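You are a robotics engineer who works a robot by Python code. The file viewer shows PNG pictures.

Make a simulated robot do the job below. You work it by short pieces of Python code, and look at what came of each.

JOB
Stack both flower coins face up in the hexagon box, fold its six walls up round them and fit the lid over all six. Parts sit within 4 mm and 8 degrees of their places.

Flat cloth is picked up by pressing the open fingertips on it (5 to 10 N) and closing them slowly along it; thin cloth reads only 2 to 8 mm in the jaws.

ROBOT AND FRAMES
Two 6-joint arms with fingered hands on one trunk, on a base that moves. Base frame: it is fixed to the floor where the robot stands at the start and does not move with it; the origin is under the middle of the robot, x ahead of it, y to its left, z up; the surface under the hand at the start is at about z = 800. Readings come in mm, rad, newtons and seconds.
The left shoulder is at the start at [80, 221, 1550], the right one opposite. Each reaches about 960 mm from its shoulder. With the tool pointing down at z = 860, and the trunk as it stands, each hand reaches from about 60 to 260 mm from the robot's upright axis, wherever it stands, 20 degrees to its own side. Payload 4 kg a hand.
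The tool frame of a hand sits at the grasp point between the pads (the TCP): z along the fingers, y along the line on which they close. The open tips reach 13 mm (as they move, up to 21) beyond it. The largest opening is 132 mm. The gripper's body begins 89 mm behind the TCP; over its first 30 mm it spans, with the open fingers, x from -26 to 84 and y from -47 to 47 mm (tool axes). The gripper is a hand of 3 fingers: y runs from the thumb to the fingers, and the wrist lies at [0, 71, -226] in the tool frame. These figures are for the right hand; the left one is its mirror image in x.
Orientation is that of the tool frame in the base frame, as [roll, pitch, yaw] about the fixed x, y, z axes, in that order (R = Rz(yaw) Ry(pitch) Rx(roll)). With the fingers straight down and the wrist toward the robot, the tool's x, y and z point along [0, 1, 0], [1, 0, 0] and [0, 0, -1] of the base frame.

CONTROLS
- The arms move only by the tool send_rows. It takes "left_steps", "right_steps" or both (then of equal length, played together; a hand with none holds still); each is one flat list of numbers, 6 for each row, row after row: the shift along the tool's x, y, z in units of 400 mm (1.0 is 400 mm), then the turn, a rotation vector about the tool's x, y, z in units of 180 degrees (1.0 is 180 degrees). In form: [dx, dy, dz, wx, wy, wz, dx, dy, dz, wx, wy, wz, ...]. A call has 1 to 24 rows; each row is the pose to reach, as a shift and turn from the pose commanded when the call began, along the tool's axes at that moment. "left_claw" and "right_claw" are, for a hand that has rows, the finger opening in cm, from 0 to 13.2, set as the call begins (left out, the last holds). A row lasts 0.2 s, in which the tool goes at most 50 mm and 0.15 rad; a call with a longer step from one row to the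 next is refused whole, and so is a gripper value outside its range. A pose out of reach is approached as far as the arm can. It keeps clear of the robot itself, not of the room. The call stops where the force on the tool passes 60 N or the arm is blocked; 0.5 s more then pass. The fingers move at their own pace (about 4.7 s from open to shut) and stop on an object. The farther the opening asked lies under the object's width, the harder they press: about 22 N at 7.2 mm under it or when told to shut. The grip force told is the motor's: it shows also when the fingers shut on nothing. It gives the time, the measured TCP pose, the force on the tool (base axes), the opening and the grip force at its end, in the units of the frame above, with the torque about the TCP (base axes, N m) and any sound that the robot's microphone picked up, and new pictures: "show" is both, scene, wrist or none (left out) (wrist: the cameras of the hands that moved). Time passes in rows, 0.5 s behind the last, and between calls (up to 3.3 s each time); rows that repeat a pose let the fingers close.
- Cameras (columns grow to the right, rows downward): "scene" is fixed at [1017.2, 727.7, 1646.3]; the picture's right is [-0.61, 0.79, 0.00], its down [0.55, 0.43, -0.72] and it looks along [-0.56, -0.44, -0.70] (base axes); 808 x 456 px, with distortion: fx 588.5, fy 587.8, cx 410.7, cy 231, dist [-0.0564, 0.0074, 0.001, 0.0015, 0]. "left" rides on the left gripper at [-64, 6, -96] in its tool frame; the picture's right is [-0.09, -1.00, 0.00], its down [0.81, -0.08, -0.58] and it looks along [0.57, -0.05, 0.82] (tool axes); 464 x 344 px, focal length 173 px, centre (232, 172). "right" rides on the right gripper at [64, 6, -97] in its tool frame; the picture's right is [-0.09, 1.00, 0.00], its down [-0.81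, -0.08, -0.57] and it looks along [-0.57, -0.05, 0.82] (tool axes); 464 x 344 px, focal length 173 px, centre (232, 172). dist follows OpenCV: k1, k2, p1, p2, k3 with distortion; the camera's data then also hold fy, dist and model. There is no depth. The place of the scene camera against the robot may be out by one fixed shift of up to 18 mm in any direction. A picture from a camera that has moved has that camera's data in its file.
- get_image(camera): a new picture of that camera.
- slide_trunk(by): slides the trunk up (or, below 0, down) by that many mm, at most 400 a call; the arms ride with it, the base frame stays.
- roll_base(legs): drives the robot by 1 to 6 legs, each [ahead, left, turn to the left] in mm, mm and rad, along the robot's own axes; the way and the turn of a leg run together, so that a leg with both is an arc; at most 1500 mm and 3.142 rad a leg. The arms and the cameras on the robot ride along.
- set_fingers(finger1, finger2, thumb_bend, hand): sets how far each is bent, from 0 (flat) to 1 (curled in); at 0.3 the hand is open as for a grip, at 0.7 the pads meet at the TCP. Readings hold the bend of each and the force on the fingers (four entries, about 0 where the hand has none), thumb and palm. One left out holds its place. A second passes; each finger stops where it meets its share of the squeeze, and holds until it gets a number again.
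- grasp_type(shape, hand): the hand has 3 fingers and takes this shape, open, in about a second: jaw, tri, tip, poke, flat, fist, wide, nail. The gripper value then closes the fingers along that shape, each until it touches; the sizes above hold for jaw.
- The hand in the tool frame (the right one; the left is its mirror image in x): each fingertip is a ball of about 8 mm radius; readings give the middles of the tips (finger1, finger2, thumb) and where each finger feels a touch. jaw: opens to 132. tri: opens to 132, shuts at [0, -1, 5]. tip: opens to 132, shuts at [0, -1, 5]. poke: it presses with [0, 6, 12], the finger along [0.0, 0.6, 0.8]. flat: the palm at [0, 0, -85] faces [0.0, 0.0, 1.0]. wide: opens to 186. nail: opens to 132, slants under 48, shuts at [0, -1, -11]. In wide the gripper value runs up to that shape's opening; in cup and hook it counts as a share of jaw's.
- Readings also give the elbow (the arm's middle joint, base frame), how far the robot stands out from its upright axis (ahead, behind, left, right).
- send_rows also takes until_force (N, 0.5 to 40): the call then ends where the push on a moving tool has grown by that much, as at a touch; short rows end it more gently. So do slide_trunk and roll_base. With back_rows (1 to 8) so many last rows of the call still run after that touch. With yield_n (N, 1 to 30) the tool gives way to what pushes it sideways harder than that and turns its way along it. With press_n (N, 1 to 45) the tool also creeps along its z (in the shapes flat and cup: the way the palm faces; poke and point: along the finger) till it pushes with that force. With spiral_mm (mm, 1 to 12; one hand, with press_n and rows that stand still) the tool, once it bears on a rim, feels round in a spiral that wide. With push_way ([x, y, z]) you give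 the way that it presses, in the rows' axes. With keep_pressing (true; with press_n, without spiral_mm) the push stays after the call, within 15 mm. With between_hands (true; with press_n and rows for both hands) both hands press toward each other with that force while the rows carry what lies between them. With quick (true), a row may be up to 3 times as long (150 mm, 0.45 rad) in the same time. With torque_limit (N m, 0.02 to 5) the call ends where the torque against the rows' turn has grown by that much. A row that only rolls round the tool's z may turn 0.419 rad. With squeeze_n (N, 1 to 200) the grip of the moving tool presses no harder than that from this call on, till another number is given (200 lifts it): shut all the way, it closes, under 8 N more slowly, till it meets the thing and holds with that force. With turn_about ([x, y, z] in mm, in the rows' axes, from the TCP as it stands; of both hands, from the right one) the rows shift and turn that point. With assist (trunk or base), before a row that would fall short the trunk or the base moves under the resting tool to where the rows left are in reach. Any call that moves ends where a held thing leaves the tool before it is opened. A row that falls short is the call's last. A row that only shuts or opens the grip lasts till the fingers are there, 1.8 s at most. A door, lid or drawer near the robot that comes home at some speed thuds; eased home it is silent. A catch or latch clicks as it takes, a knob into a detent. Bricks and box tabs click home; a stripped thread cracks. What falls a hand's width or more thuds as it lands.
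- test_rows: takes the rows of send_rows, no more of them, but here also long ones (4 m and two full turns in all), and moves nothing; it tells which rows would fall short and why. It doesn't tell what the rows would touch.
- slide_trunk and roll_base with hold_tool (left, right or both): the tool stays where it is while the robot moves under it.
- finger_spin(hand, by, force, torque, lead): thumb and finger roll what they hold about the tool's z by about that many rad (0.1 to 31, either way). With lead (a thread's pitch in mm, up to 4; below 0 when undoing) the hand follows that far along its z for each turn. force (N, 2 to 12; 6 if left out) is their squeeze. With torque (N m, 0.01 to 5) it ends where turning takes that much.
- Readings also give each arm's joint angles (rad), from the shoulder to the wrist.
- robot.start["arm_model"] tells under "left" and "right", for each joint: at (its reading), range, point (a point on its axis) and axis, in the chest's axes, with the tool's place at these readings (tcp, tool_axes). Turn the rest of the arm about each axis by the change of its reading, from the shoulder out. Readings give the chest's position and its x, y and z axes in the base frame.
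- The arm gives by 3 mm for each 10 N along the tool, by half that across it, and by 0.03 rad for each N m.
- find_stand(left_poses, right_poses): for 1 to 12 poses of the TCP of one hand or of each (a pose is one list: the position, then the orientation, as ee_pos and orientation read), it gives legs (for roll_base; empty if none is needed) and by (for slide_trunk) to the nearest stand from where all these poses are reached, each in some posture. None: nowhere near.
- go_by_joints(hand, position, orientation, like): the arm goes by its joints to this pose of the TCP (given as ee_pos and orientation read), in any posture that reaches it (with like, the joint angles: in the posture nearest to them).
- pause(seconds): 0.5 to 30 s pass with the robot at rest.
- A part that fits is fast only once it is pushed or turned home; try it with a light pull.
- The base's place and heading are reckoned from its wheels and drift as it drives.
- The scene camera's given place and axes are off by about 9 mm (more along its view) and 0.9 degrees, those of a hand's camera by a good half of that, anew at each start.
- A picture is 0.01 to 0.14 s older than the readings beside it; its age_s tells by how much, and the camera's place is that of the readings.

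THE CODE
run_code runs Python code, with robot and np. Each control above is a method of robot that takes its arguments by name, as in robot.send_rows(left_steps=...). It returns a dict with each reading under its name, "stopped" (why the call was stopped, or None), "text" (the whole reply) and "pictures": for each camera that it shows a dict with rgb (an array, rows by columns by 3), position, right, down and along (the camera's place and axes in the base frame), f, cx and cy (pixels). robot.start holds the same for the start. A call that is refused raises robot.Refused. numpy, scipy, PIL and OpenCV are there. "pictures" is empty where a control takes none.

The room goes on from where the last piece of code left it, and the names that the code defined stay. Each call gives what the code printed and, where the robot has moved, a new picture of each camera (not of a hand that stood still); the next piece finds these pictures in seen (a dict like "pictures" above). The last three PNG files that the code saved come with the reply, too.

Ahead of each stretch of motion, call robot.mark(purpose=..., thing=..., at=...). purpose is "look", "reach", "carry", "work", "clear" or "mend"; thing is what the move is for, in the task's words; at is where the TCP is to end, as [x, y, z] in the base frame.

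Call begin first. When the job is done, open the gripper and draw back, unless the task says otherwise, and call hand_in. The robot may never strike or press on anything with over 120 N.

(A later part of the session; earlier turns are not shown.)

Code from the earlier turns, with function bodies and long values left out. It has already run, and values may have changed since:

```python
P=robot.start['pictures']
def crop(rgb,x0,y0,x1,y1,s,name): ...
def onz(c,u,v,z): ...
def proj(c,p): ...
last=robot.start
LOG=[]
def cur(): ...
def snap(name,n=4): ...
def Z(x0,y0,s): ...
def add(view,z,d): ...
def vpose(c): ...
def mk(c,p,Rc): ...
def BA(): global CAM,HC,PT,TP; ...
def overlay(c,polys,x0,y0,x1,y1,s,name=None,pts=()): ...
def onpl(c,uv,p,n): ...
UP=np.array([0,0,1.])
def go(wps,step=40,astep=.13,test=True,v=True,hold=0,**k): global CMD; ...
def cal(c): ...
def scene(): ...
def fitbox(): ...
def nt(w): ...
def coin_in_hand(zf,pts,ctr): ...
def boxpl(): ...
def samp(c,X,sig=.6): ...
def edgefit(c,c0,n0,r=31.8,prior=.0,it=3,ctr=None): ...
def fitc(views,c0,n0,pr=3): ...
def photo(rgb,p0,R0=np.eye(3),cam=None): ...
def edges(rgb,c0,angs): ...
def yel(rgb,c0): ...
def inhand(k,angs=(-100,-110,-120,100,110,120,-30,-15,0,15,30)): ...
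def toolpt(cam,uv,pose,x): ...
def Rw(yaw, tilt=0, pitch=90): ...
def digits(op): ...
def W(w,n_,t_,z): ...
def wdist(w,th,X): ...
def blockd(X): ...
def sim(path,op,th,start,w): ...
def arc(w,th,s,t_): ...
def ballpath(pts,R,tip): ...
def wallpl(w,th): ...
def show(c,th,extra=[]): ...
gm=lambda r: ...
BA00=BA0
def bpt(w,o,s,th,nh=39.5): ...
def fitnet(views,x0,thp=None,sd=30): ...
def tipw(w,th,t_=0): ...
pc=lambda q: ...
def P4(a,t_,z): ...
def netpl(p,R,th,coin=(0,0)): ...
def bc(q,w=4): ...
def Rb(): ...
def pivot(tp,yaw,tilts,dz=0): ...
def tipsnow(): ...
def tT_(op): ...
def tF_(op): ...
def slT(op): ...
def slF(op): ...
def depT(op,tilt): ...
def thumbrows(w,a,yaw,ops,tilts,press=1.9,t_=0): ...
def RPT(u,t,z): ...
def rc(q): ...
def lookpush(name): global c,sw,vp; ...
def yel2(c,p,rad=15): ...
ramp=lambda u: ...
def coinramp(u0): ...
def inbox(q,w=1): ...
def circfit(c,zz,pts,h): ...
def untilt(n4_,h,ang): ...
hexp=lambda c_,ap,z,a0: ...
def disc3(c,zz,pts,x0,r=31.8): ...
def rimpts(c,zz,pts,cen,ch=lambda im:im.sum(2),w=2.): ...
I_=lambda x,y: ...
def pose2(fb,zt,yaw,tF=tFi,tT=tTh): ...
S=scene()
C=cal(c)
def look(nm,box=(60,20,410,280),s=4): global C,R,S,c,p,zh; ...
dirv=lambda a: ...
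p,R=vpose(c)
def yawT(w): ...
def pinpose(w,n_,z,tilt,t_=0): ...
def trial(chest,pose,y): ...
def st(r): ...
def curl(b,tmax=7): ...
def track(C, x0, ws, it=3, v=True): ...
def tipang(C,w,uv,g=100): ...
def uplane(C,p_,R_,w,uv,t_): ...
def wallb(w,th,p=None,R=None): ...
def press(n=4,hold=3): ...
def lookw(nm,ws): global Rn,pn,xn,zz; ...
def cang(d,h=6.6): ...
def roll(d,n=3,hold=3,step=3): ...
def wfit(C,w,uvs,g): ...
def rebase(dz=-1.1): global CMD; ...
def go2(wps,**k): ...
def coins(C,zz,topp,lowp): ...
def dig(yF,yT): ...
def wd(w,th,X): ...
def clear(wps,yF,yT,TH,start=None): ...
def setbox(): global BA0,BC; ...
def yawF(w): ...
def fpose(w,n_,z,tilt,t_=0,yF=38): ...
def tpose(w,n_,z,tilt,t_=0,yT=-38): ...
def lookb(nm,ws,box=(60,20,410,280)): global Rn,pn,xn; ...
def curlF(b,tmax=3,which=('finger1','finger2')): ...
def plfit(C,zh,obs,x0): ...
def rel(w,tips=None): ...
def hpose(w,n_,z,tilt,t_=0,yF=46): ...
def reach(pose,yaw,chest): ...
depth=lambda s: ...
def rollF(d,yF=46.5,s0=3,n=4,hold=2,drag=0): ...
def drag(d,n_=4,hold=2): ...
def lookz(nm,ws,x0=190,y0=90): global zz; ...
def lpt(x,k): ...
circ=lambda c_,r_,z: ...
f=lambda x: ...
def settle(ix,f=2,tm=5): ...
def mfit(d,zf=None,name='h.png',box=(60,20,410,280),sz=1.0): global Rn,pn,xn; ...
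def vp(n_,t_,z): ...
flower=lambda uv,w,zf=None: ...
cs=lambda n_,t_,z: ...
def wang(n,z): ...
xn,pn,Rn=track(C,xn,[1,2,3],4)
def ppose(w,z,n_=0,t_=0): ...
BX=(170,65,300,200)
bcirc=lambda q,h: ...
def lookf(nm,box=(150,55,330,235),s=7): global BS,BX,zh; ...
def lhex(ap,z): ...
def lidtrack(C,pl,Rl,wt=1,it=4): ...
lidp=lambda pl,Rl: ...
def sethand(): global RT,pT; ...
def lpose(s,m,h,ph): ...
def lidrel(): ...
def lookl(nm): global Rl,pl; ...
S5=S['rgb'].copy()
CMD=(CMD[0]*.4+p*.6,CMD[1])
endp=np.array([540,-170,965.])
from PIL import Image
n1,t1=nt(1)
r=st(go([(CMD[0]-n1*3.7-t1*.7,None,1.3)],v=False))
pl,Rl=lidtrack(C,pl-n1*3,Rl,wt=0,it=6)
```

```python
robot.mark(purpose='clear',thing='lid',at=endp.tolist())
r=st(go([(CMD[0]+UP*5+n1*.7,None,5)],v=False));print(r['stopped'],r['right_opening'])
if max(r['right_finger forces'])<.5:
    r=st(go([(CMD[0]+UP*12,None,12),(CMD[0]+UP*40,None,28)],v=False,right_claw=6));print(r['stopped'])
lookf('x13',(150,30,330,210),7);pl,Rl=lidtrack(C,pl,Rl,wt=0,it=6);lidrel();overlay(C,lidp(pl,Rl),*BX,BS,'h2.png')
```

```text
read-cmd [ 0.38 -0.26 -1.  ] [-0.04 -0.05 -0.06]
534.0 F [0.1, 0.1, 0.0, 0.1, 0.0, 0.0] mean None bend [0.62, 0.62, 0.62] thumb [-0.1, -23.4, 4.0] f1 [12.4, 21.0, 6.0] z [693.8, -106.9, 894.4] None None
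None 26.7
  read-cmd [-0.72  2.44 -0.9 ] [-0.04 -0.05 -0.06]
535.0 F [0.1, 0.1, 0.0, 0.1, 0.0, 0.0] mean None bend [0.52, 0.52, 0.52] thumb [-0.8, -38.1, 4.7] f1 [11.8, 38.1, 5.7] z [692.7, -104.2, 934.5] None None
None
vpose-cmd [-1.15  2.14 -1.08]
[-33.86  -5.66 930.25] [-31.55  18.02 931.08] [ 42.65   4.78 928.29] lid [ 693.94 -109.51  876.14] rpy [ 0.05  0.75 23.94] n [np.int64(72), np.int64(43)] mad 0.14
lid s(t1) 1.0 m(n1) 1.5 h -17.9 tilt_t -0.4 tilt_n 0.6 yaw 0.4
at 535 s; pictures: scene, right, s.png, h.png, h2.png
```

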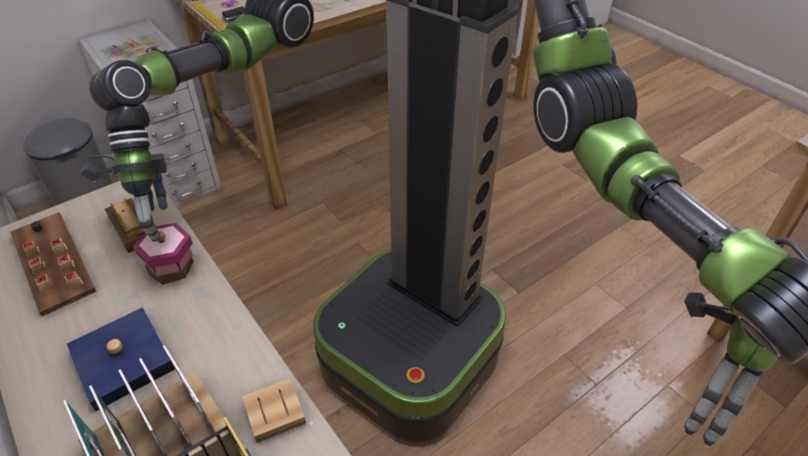

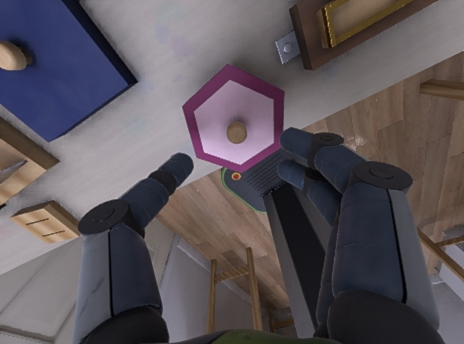

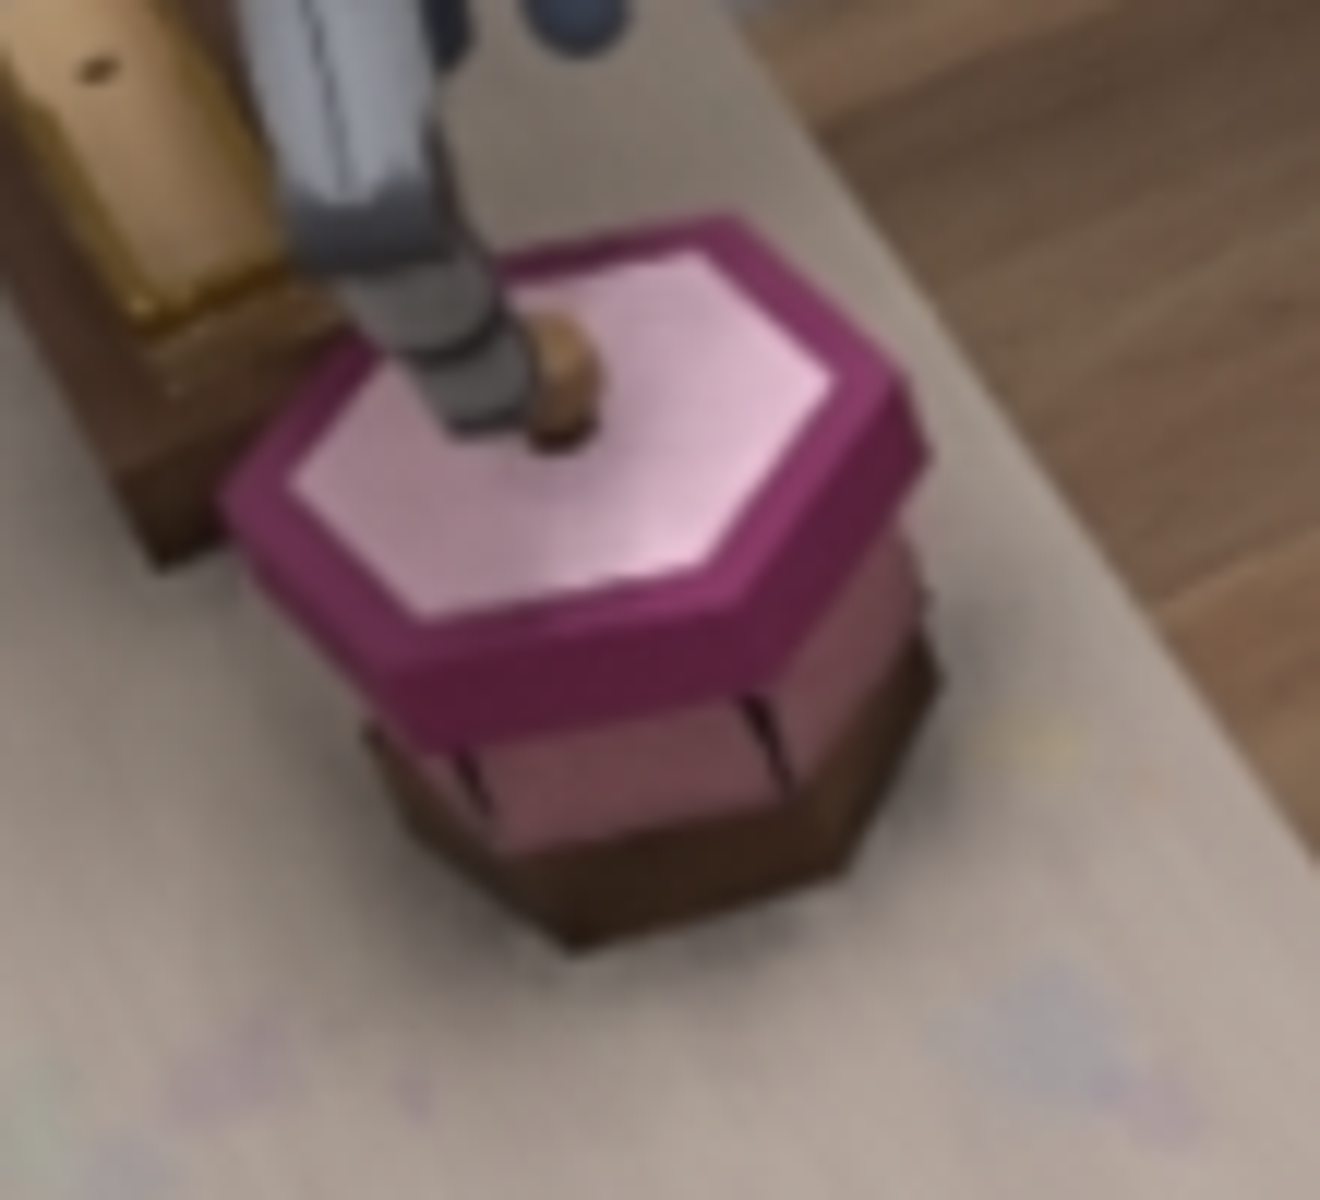

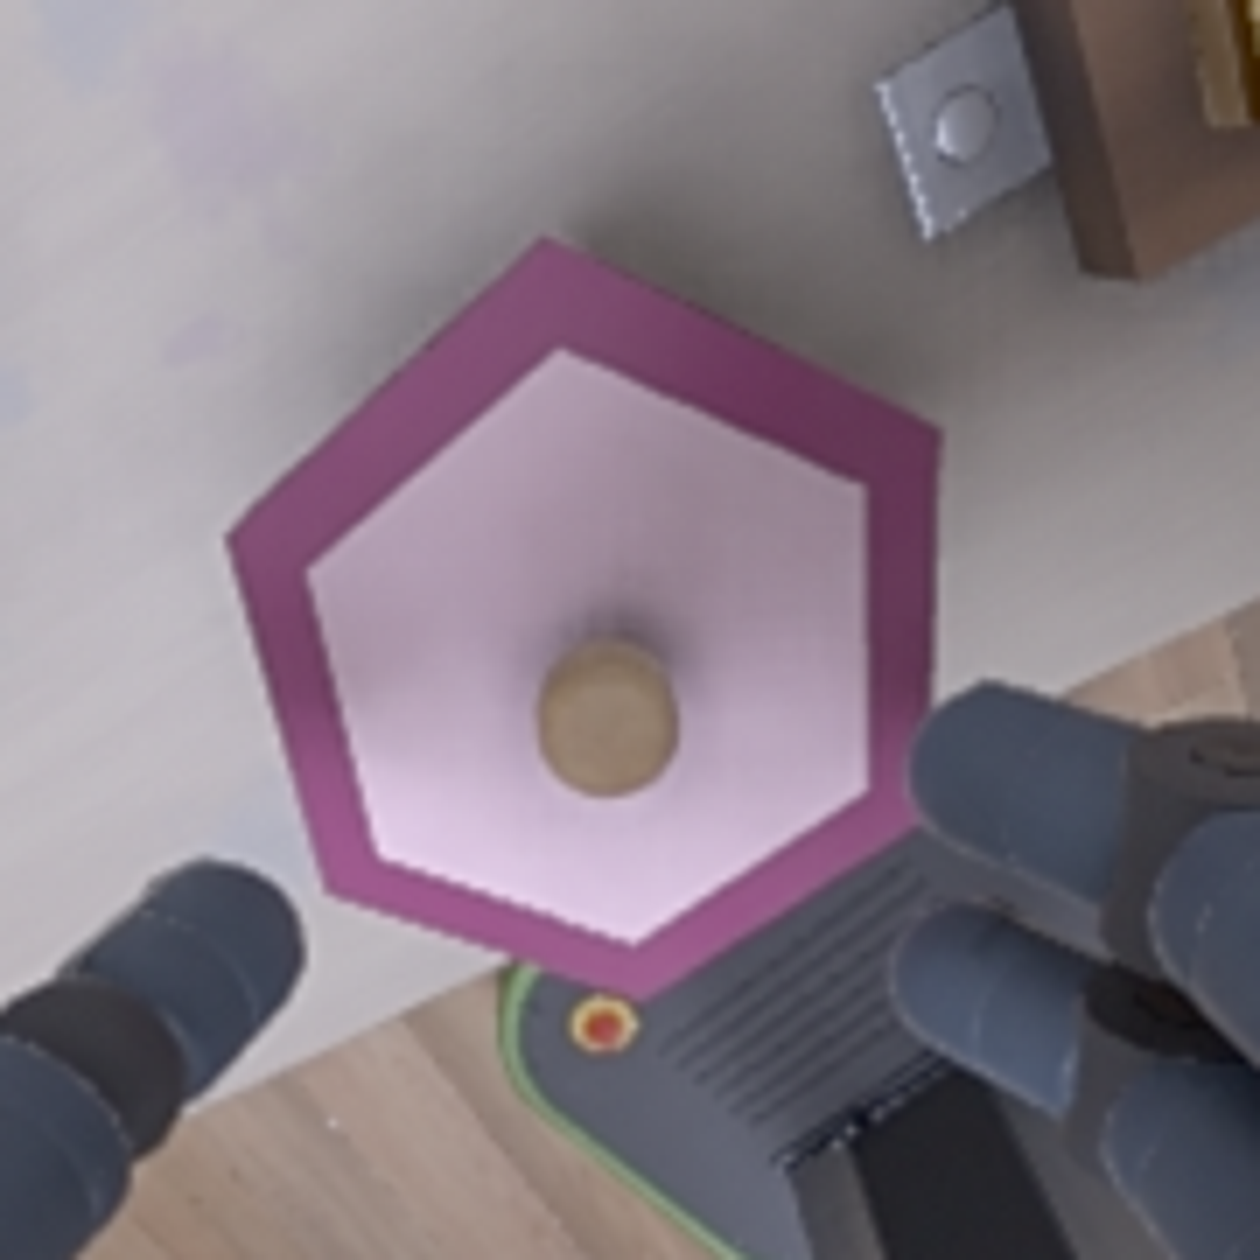

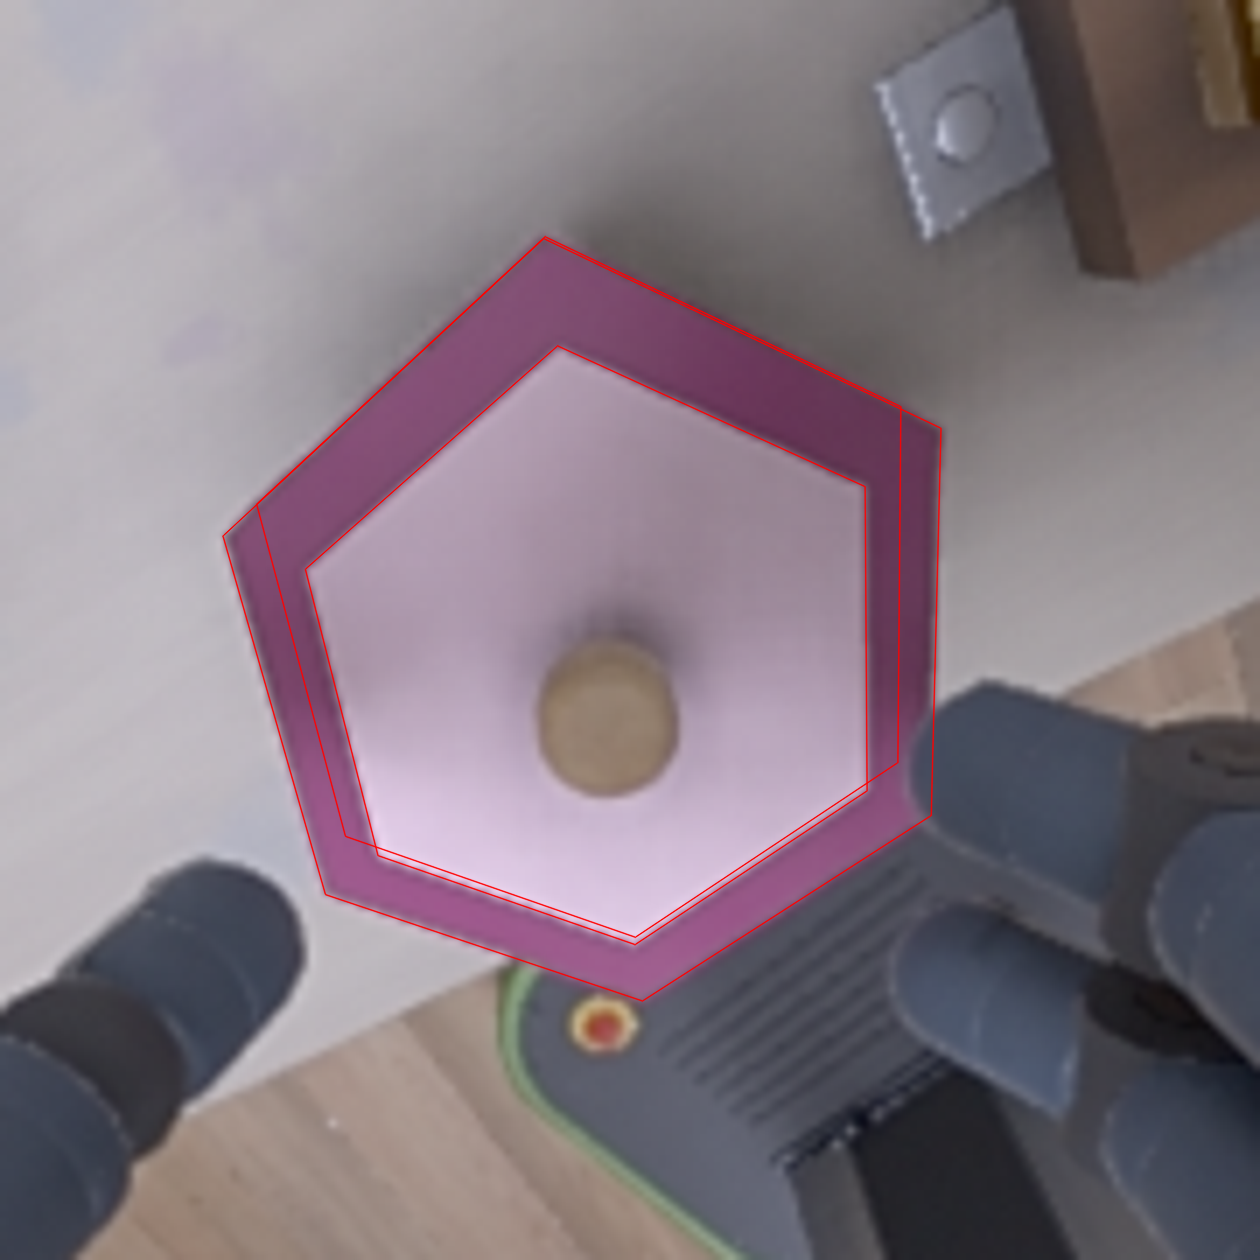

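```python
S13=S['rgb'].copy()
r=st(go([(endp,None,32)],v=False,right_claw=11));print(r['stopped'])
look('x14');uv=proj(C,np.array([[693.6,-111,845.]]))[0];print(uv)
bx=(max(0,int(uv[0]-70)),int(uv[1]-65),max(0,int(uv[0]-70))+140,int(uv[1]+65))
lookf('x14',bx,9);overlay(C,lidp(pl,Rl)+[wallb(w,xn[6+w]) for w in (3,4,5)],*BX,BS,'h2.png')
```

```text
read-cmd [ 1.2 -2.  -1. ] [ 0.01 -0.08  0.  ]
536.8 F [0.0, 0.0, 0.1, 0.0, 0.1, 0.0] mean None bend [0.37, 0.37, 0.37] thumb [0.2, -63.6, 3.5] f1 [12.4, 63.6, 5.4] z [541.2, -172.0, 964.0] None None
None
vpose-cmd [ 0.53 -1.05 -1.41]
[-202.96   76.96  960.67] [-202.12  101.83  959.93] [-75.49  85.8  957.93] [83.33 46.27]
vpose-cmd [ 0.53 -1.05 -1.41]
[-202.96   76.96  960.67] [-202.12  101.83  959.93] [-75.49  85.8  957.93]
at 537 s; pictures: scene, right, s.png, h.png, h2.png
```

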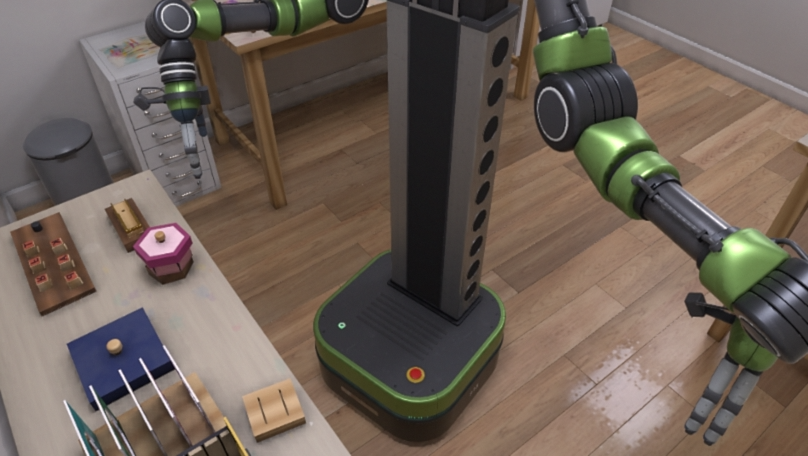

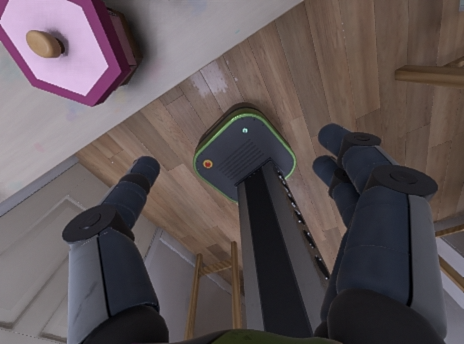

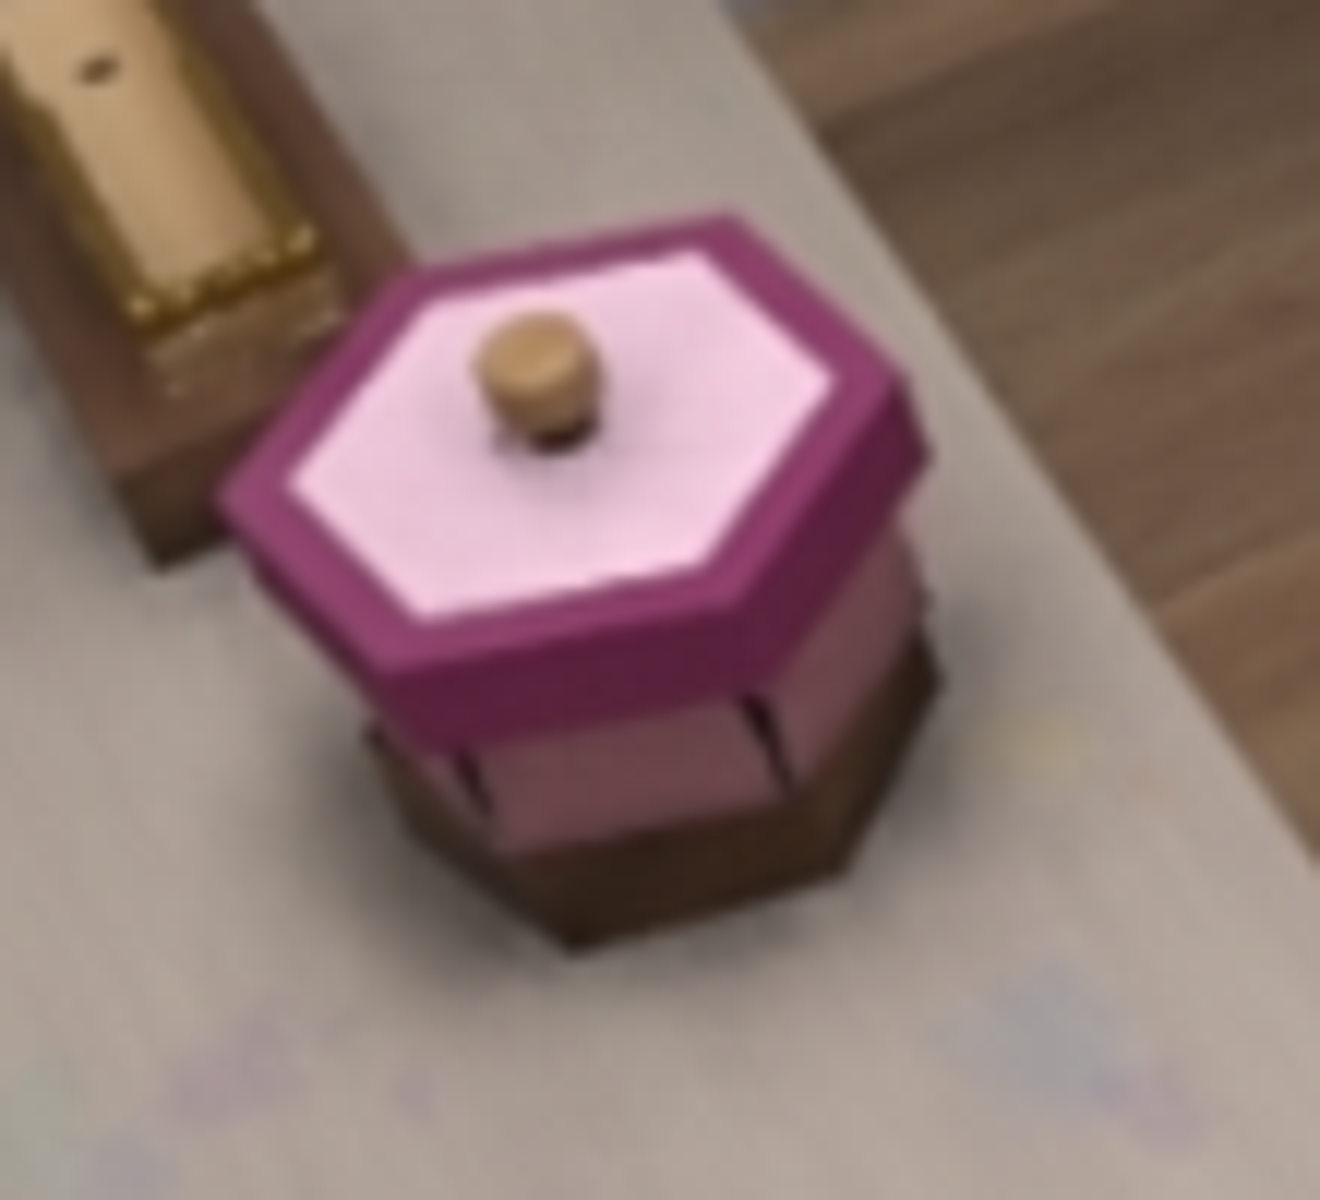

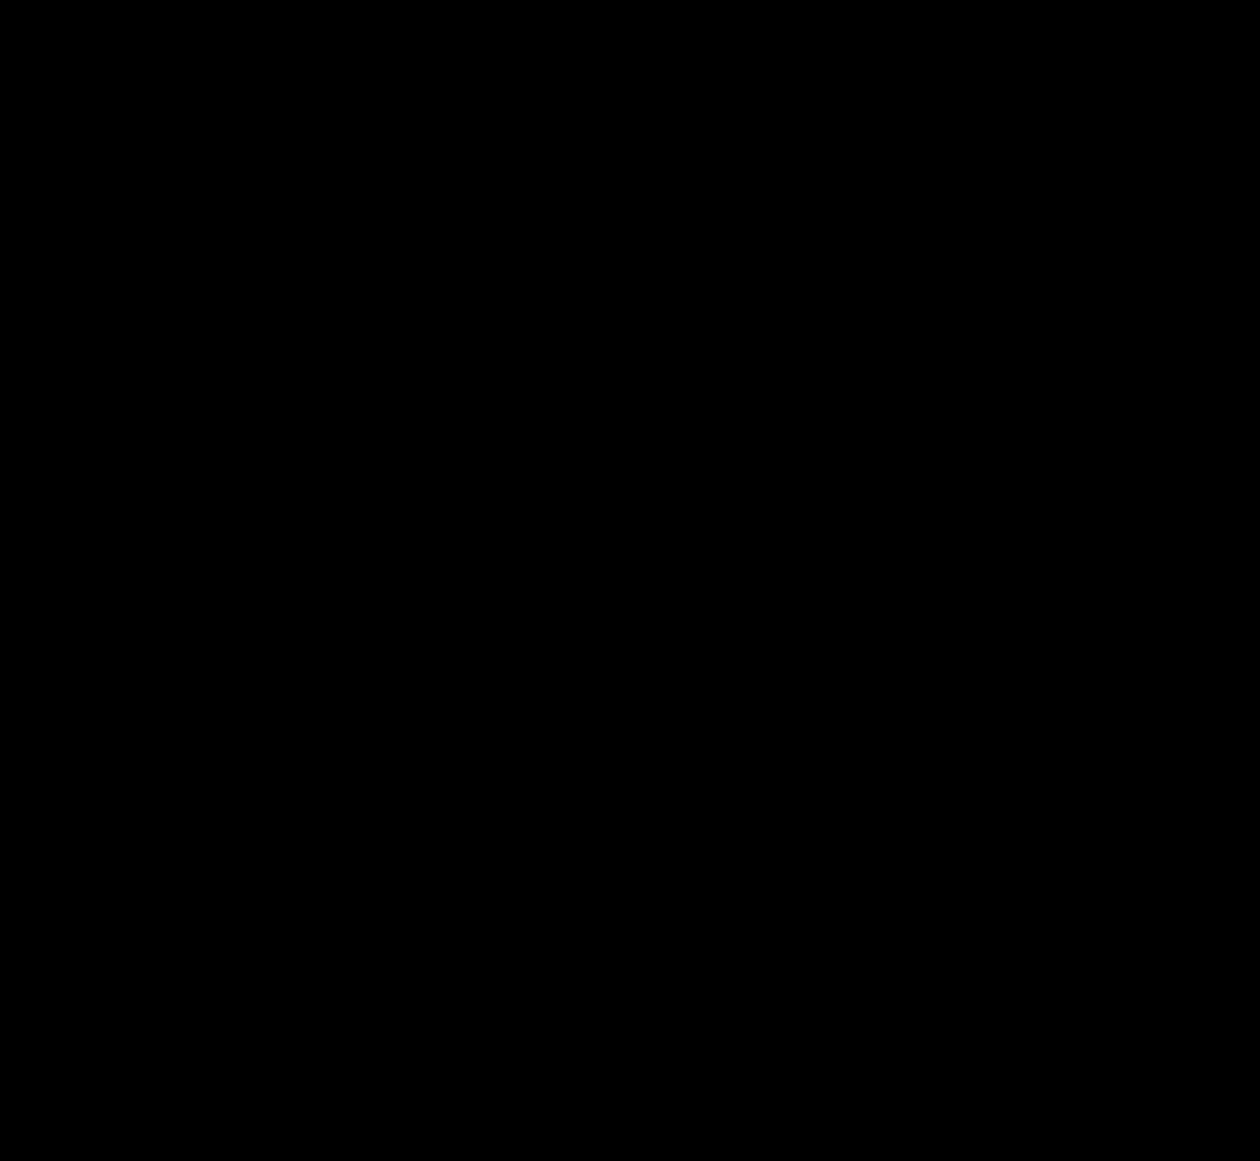

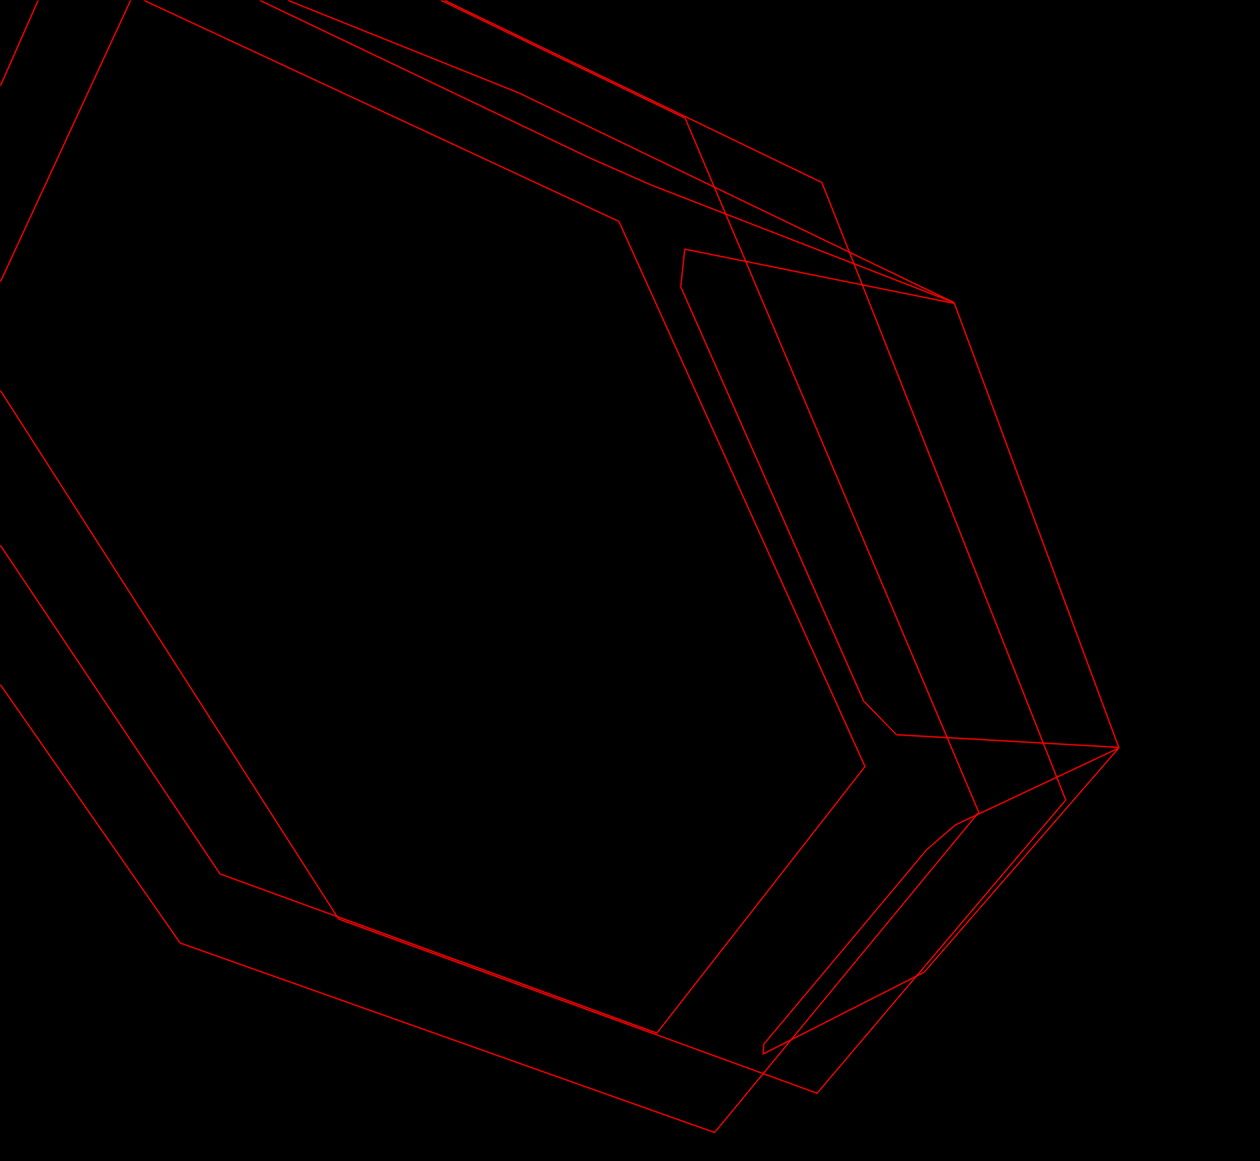

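```python
crop(C['rgb'],0,0,160,120,8,'h.png')
s0=robot.start['pictures']['scene']['rgb'];s1=robot.get_image(camera='scene')['pictures']['scene']['rgb']
Image.fromarray(np.hstack([s0[170:456,0:330],s1[170:456,0:330]])).resize((1650,715),Image.BICUBIC).save('s.png')
# plinth heading from its bottom edge in the scene picture
zs=Z(115,205,12)
P=[onz(S,zs(*u),800.7) for u in [(410,828),(572,955),(843,875),(943,683)]]
print(P,[np.degrees(np.arctan2(*(P[i+1]-P[i])[1::-1]))%60 for i in range(3)],'start box edges',(BA00+30)%60)
overlay(S,lidp(pl,Rl)+[wallb(w,xn[6+w]) for w in (1,)],115,205,225,305,10,'h2.png')
```

```text
Traceback (most recent call last):
  File "code245", line 6, in <module>
    P=[onz(S,zs(*u),800.7) for u in [(410,828),(572,955),(843,875),(943,683)]]
       ~~~^^^^^^^^^^^^^^^^
TypeError: onz() missing 1 required positional argument: 'z'
at 537 s; pictures: h.png, s.png
```

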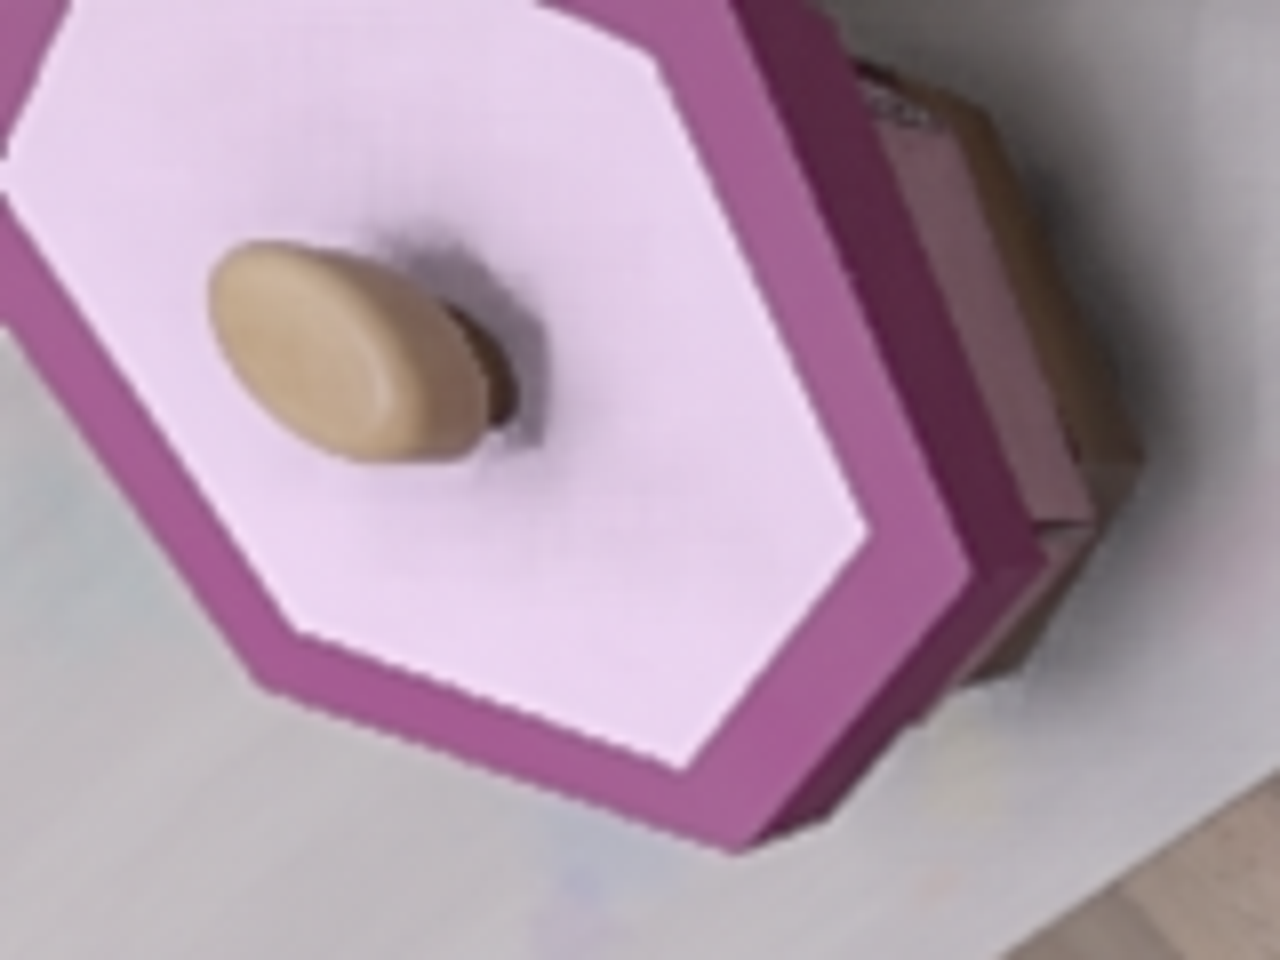

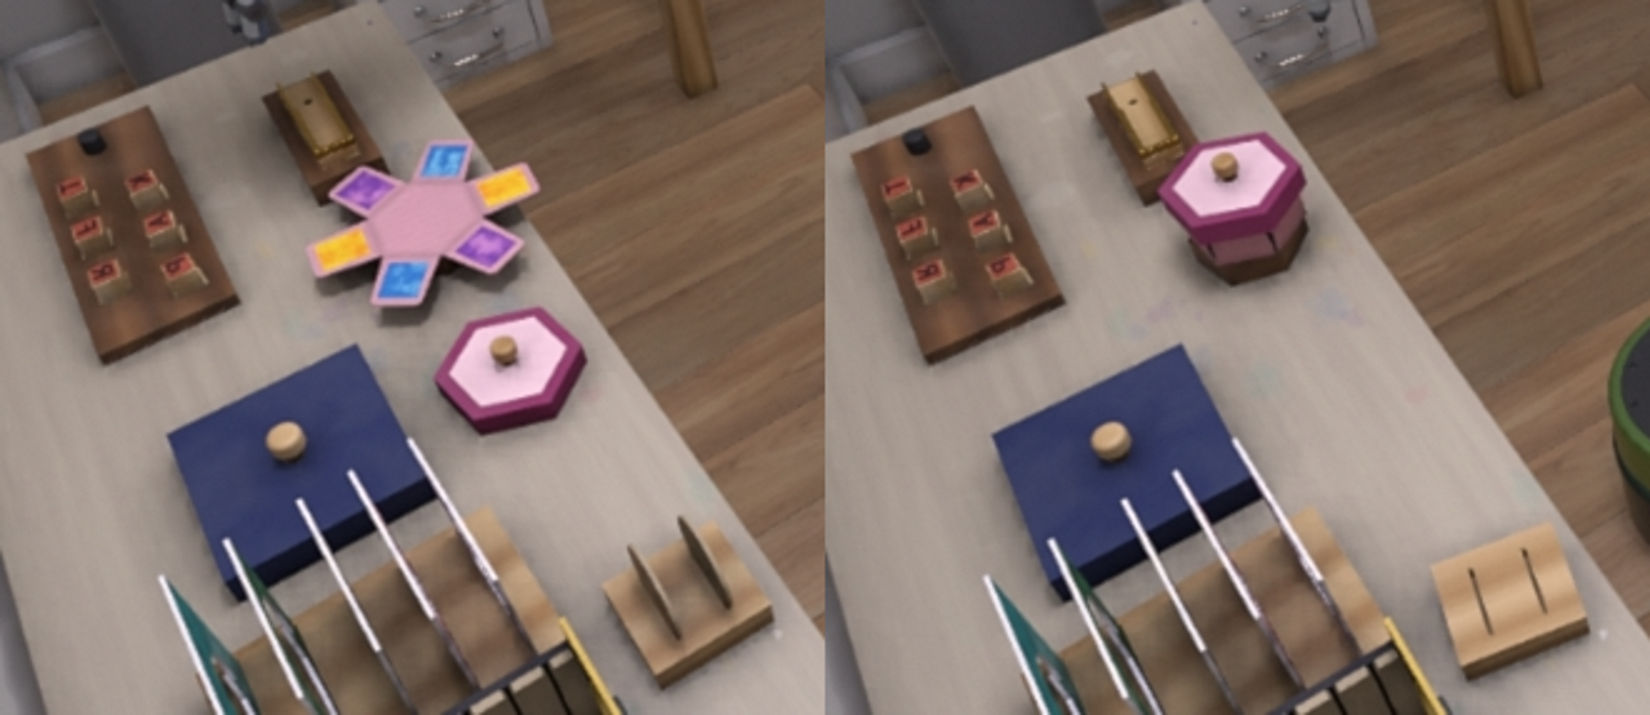

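```python
P=[onz(S,*zs(*u),800.7) for u in [(410,828),(572,955),(843,875),(943,683)]]
print('plinth edges',[round(np.degrees(np.arctan2(*(P[i+1]-P[i])[1::-1]))%60,1) for i in range(3)],'start box edges',(BA00+30)%60)
z5=Z(0,170,5)
A=np.array([onz(S,*z5(*u),815) for u in [(604,586),(717,523),(774,607),(660,673)]]);B=np.array([onz(S,*z5(u[0]-825,u[1]),815) for u in [(1432,566),(1550,522),(1589,617),(1464,668)]])
print('rack shift',np.linalg.norm(B.mean(0)-A.mean(0)).round(1),'turn',[round(np.degrees(np.arctan2(*(B[i+2]-B[i])[1::-1])-np.arctan2(*(A[i+2]-A[i])[1::-1])),1) for i in range(2)])
print('max force read',max(np.linalg.norm(L['right_ft_force']) for L in LOG if 'right_ft_force' in L))
```

```text
plinth edges [np.float64(30.0), np.float64(31.2), np.float64(30.5)] start box edges 9.644123964455954
rack shift 3.2 turn [np.float64(-11.6), np.float64(-9.2)]
max force read 15.119193100162455
at 537 s; pictures: none, as the robot has not moved
```

Request:
hand_in()

```text
Handed in.
```

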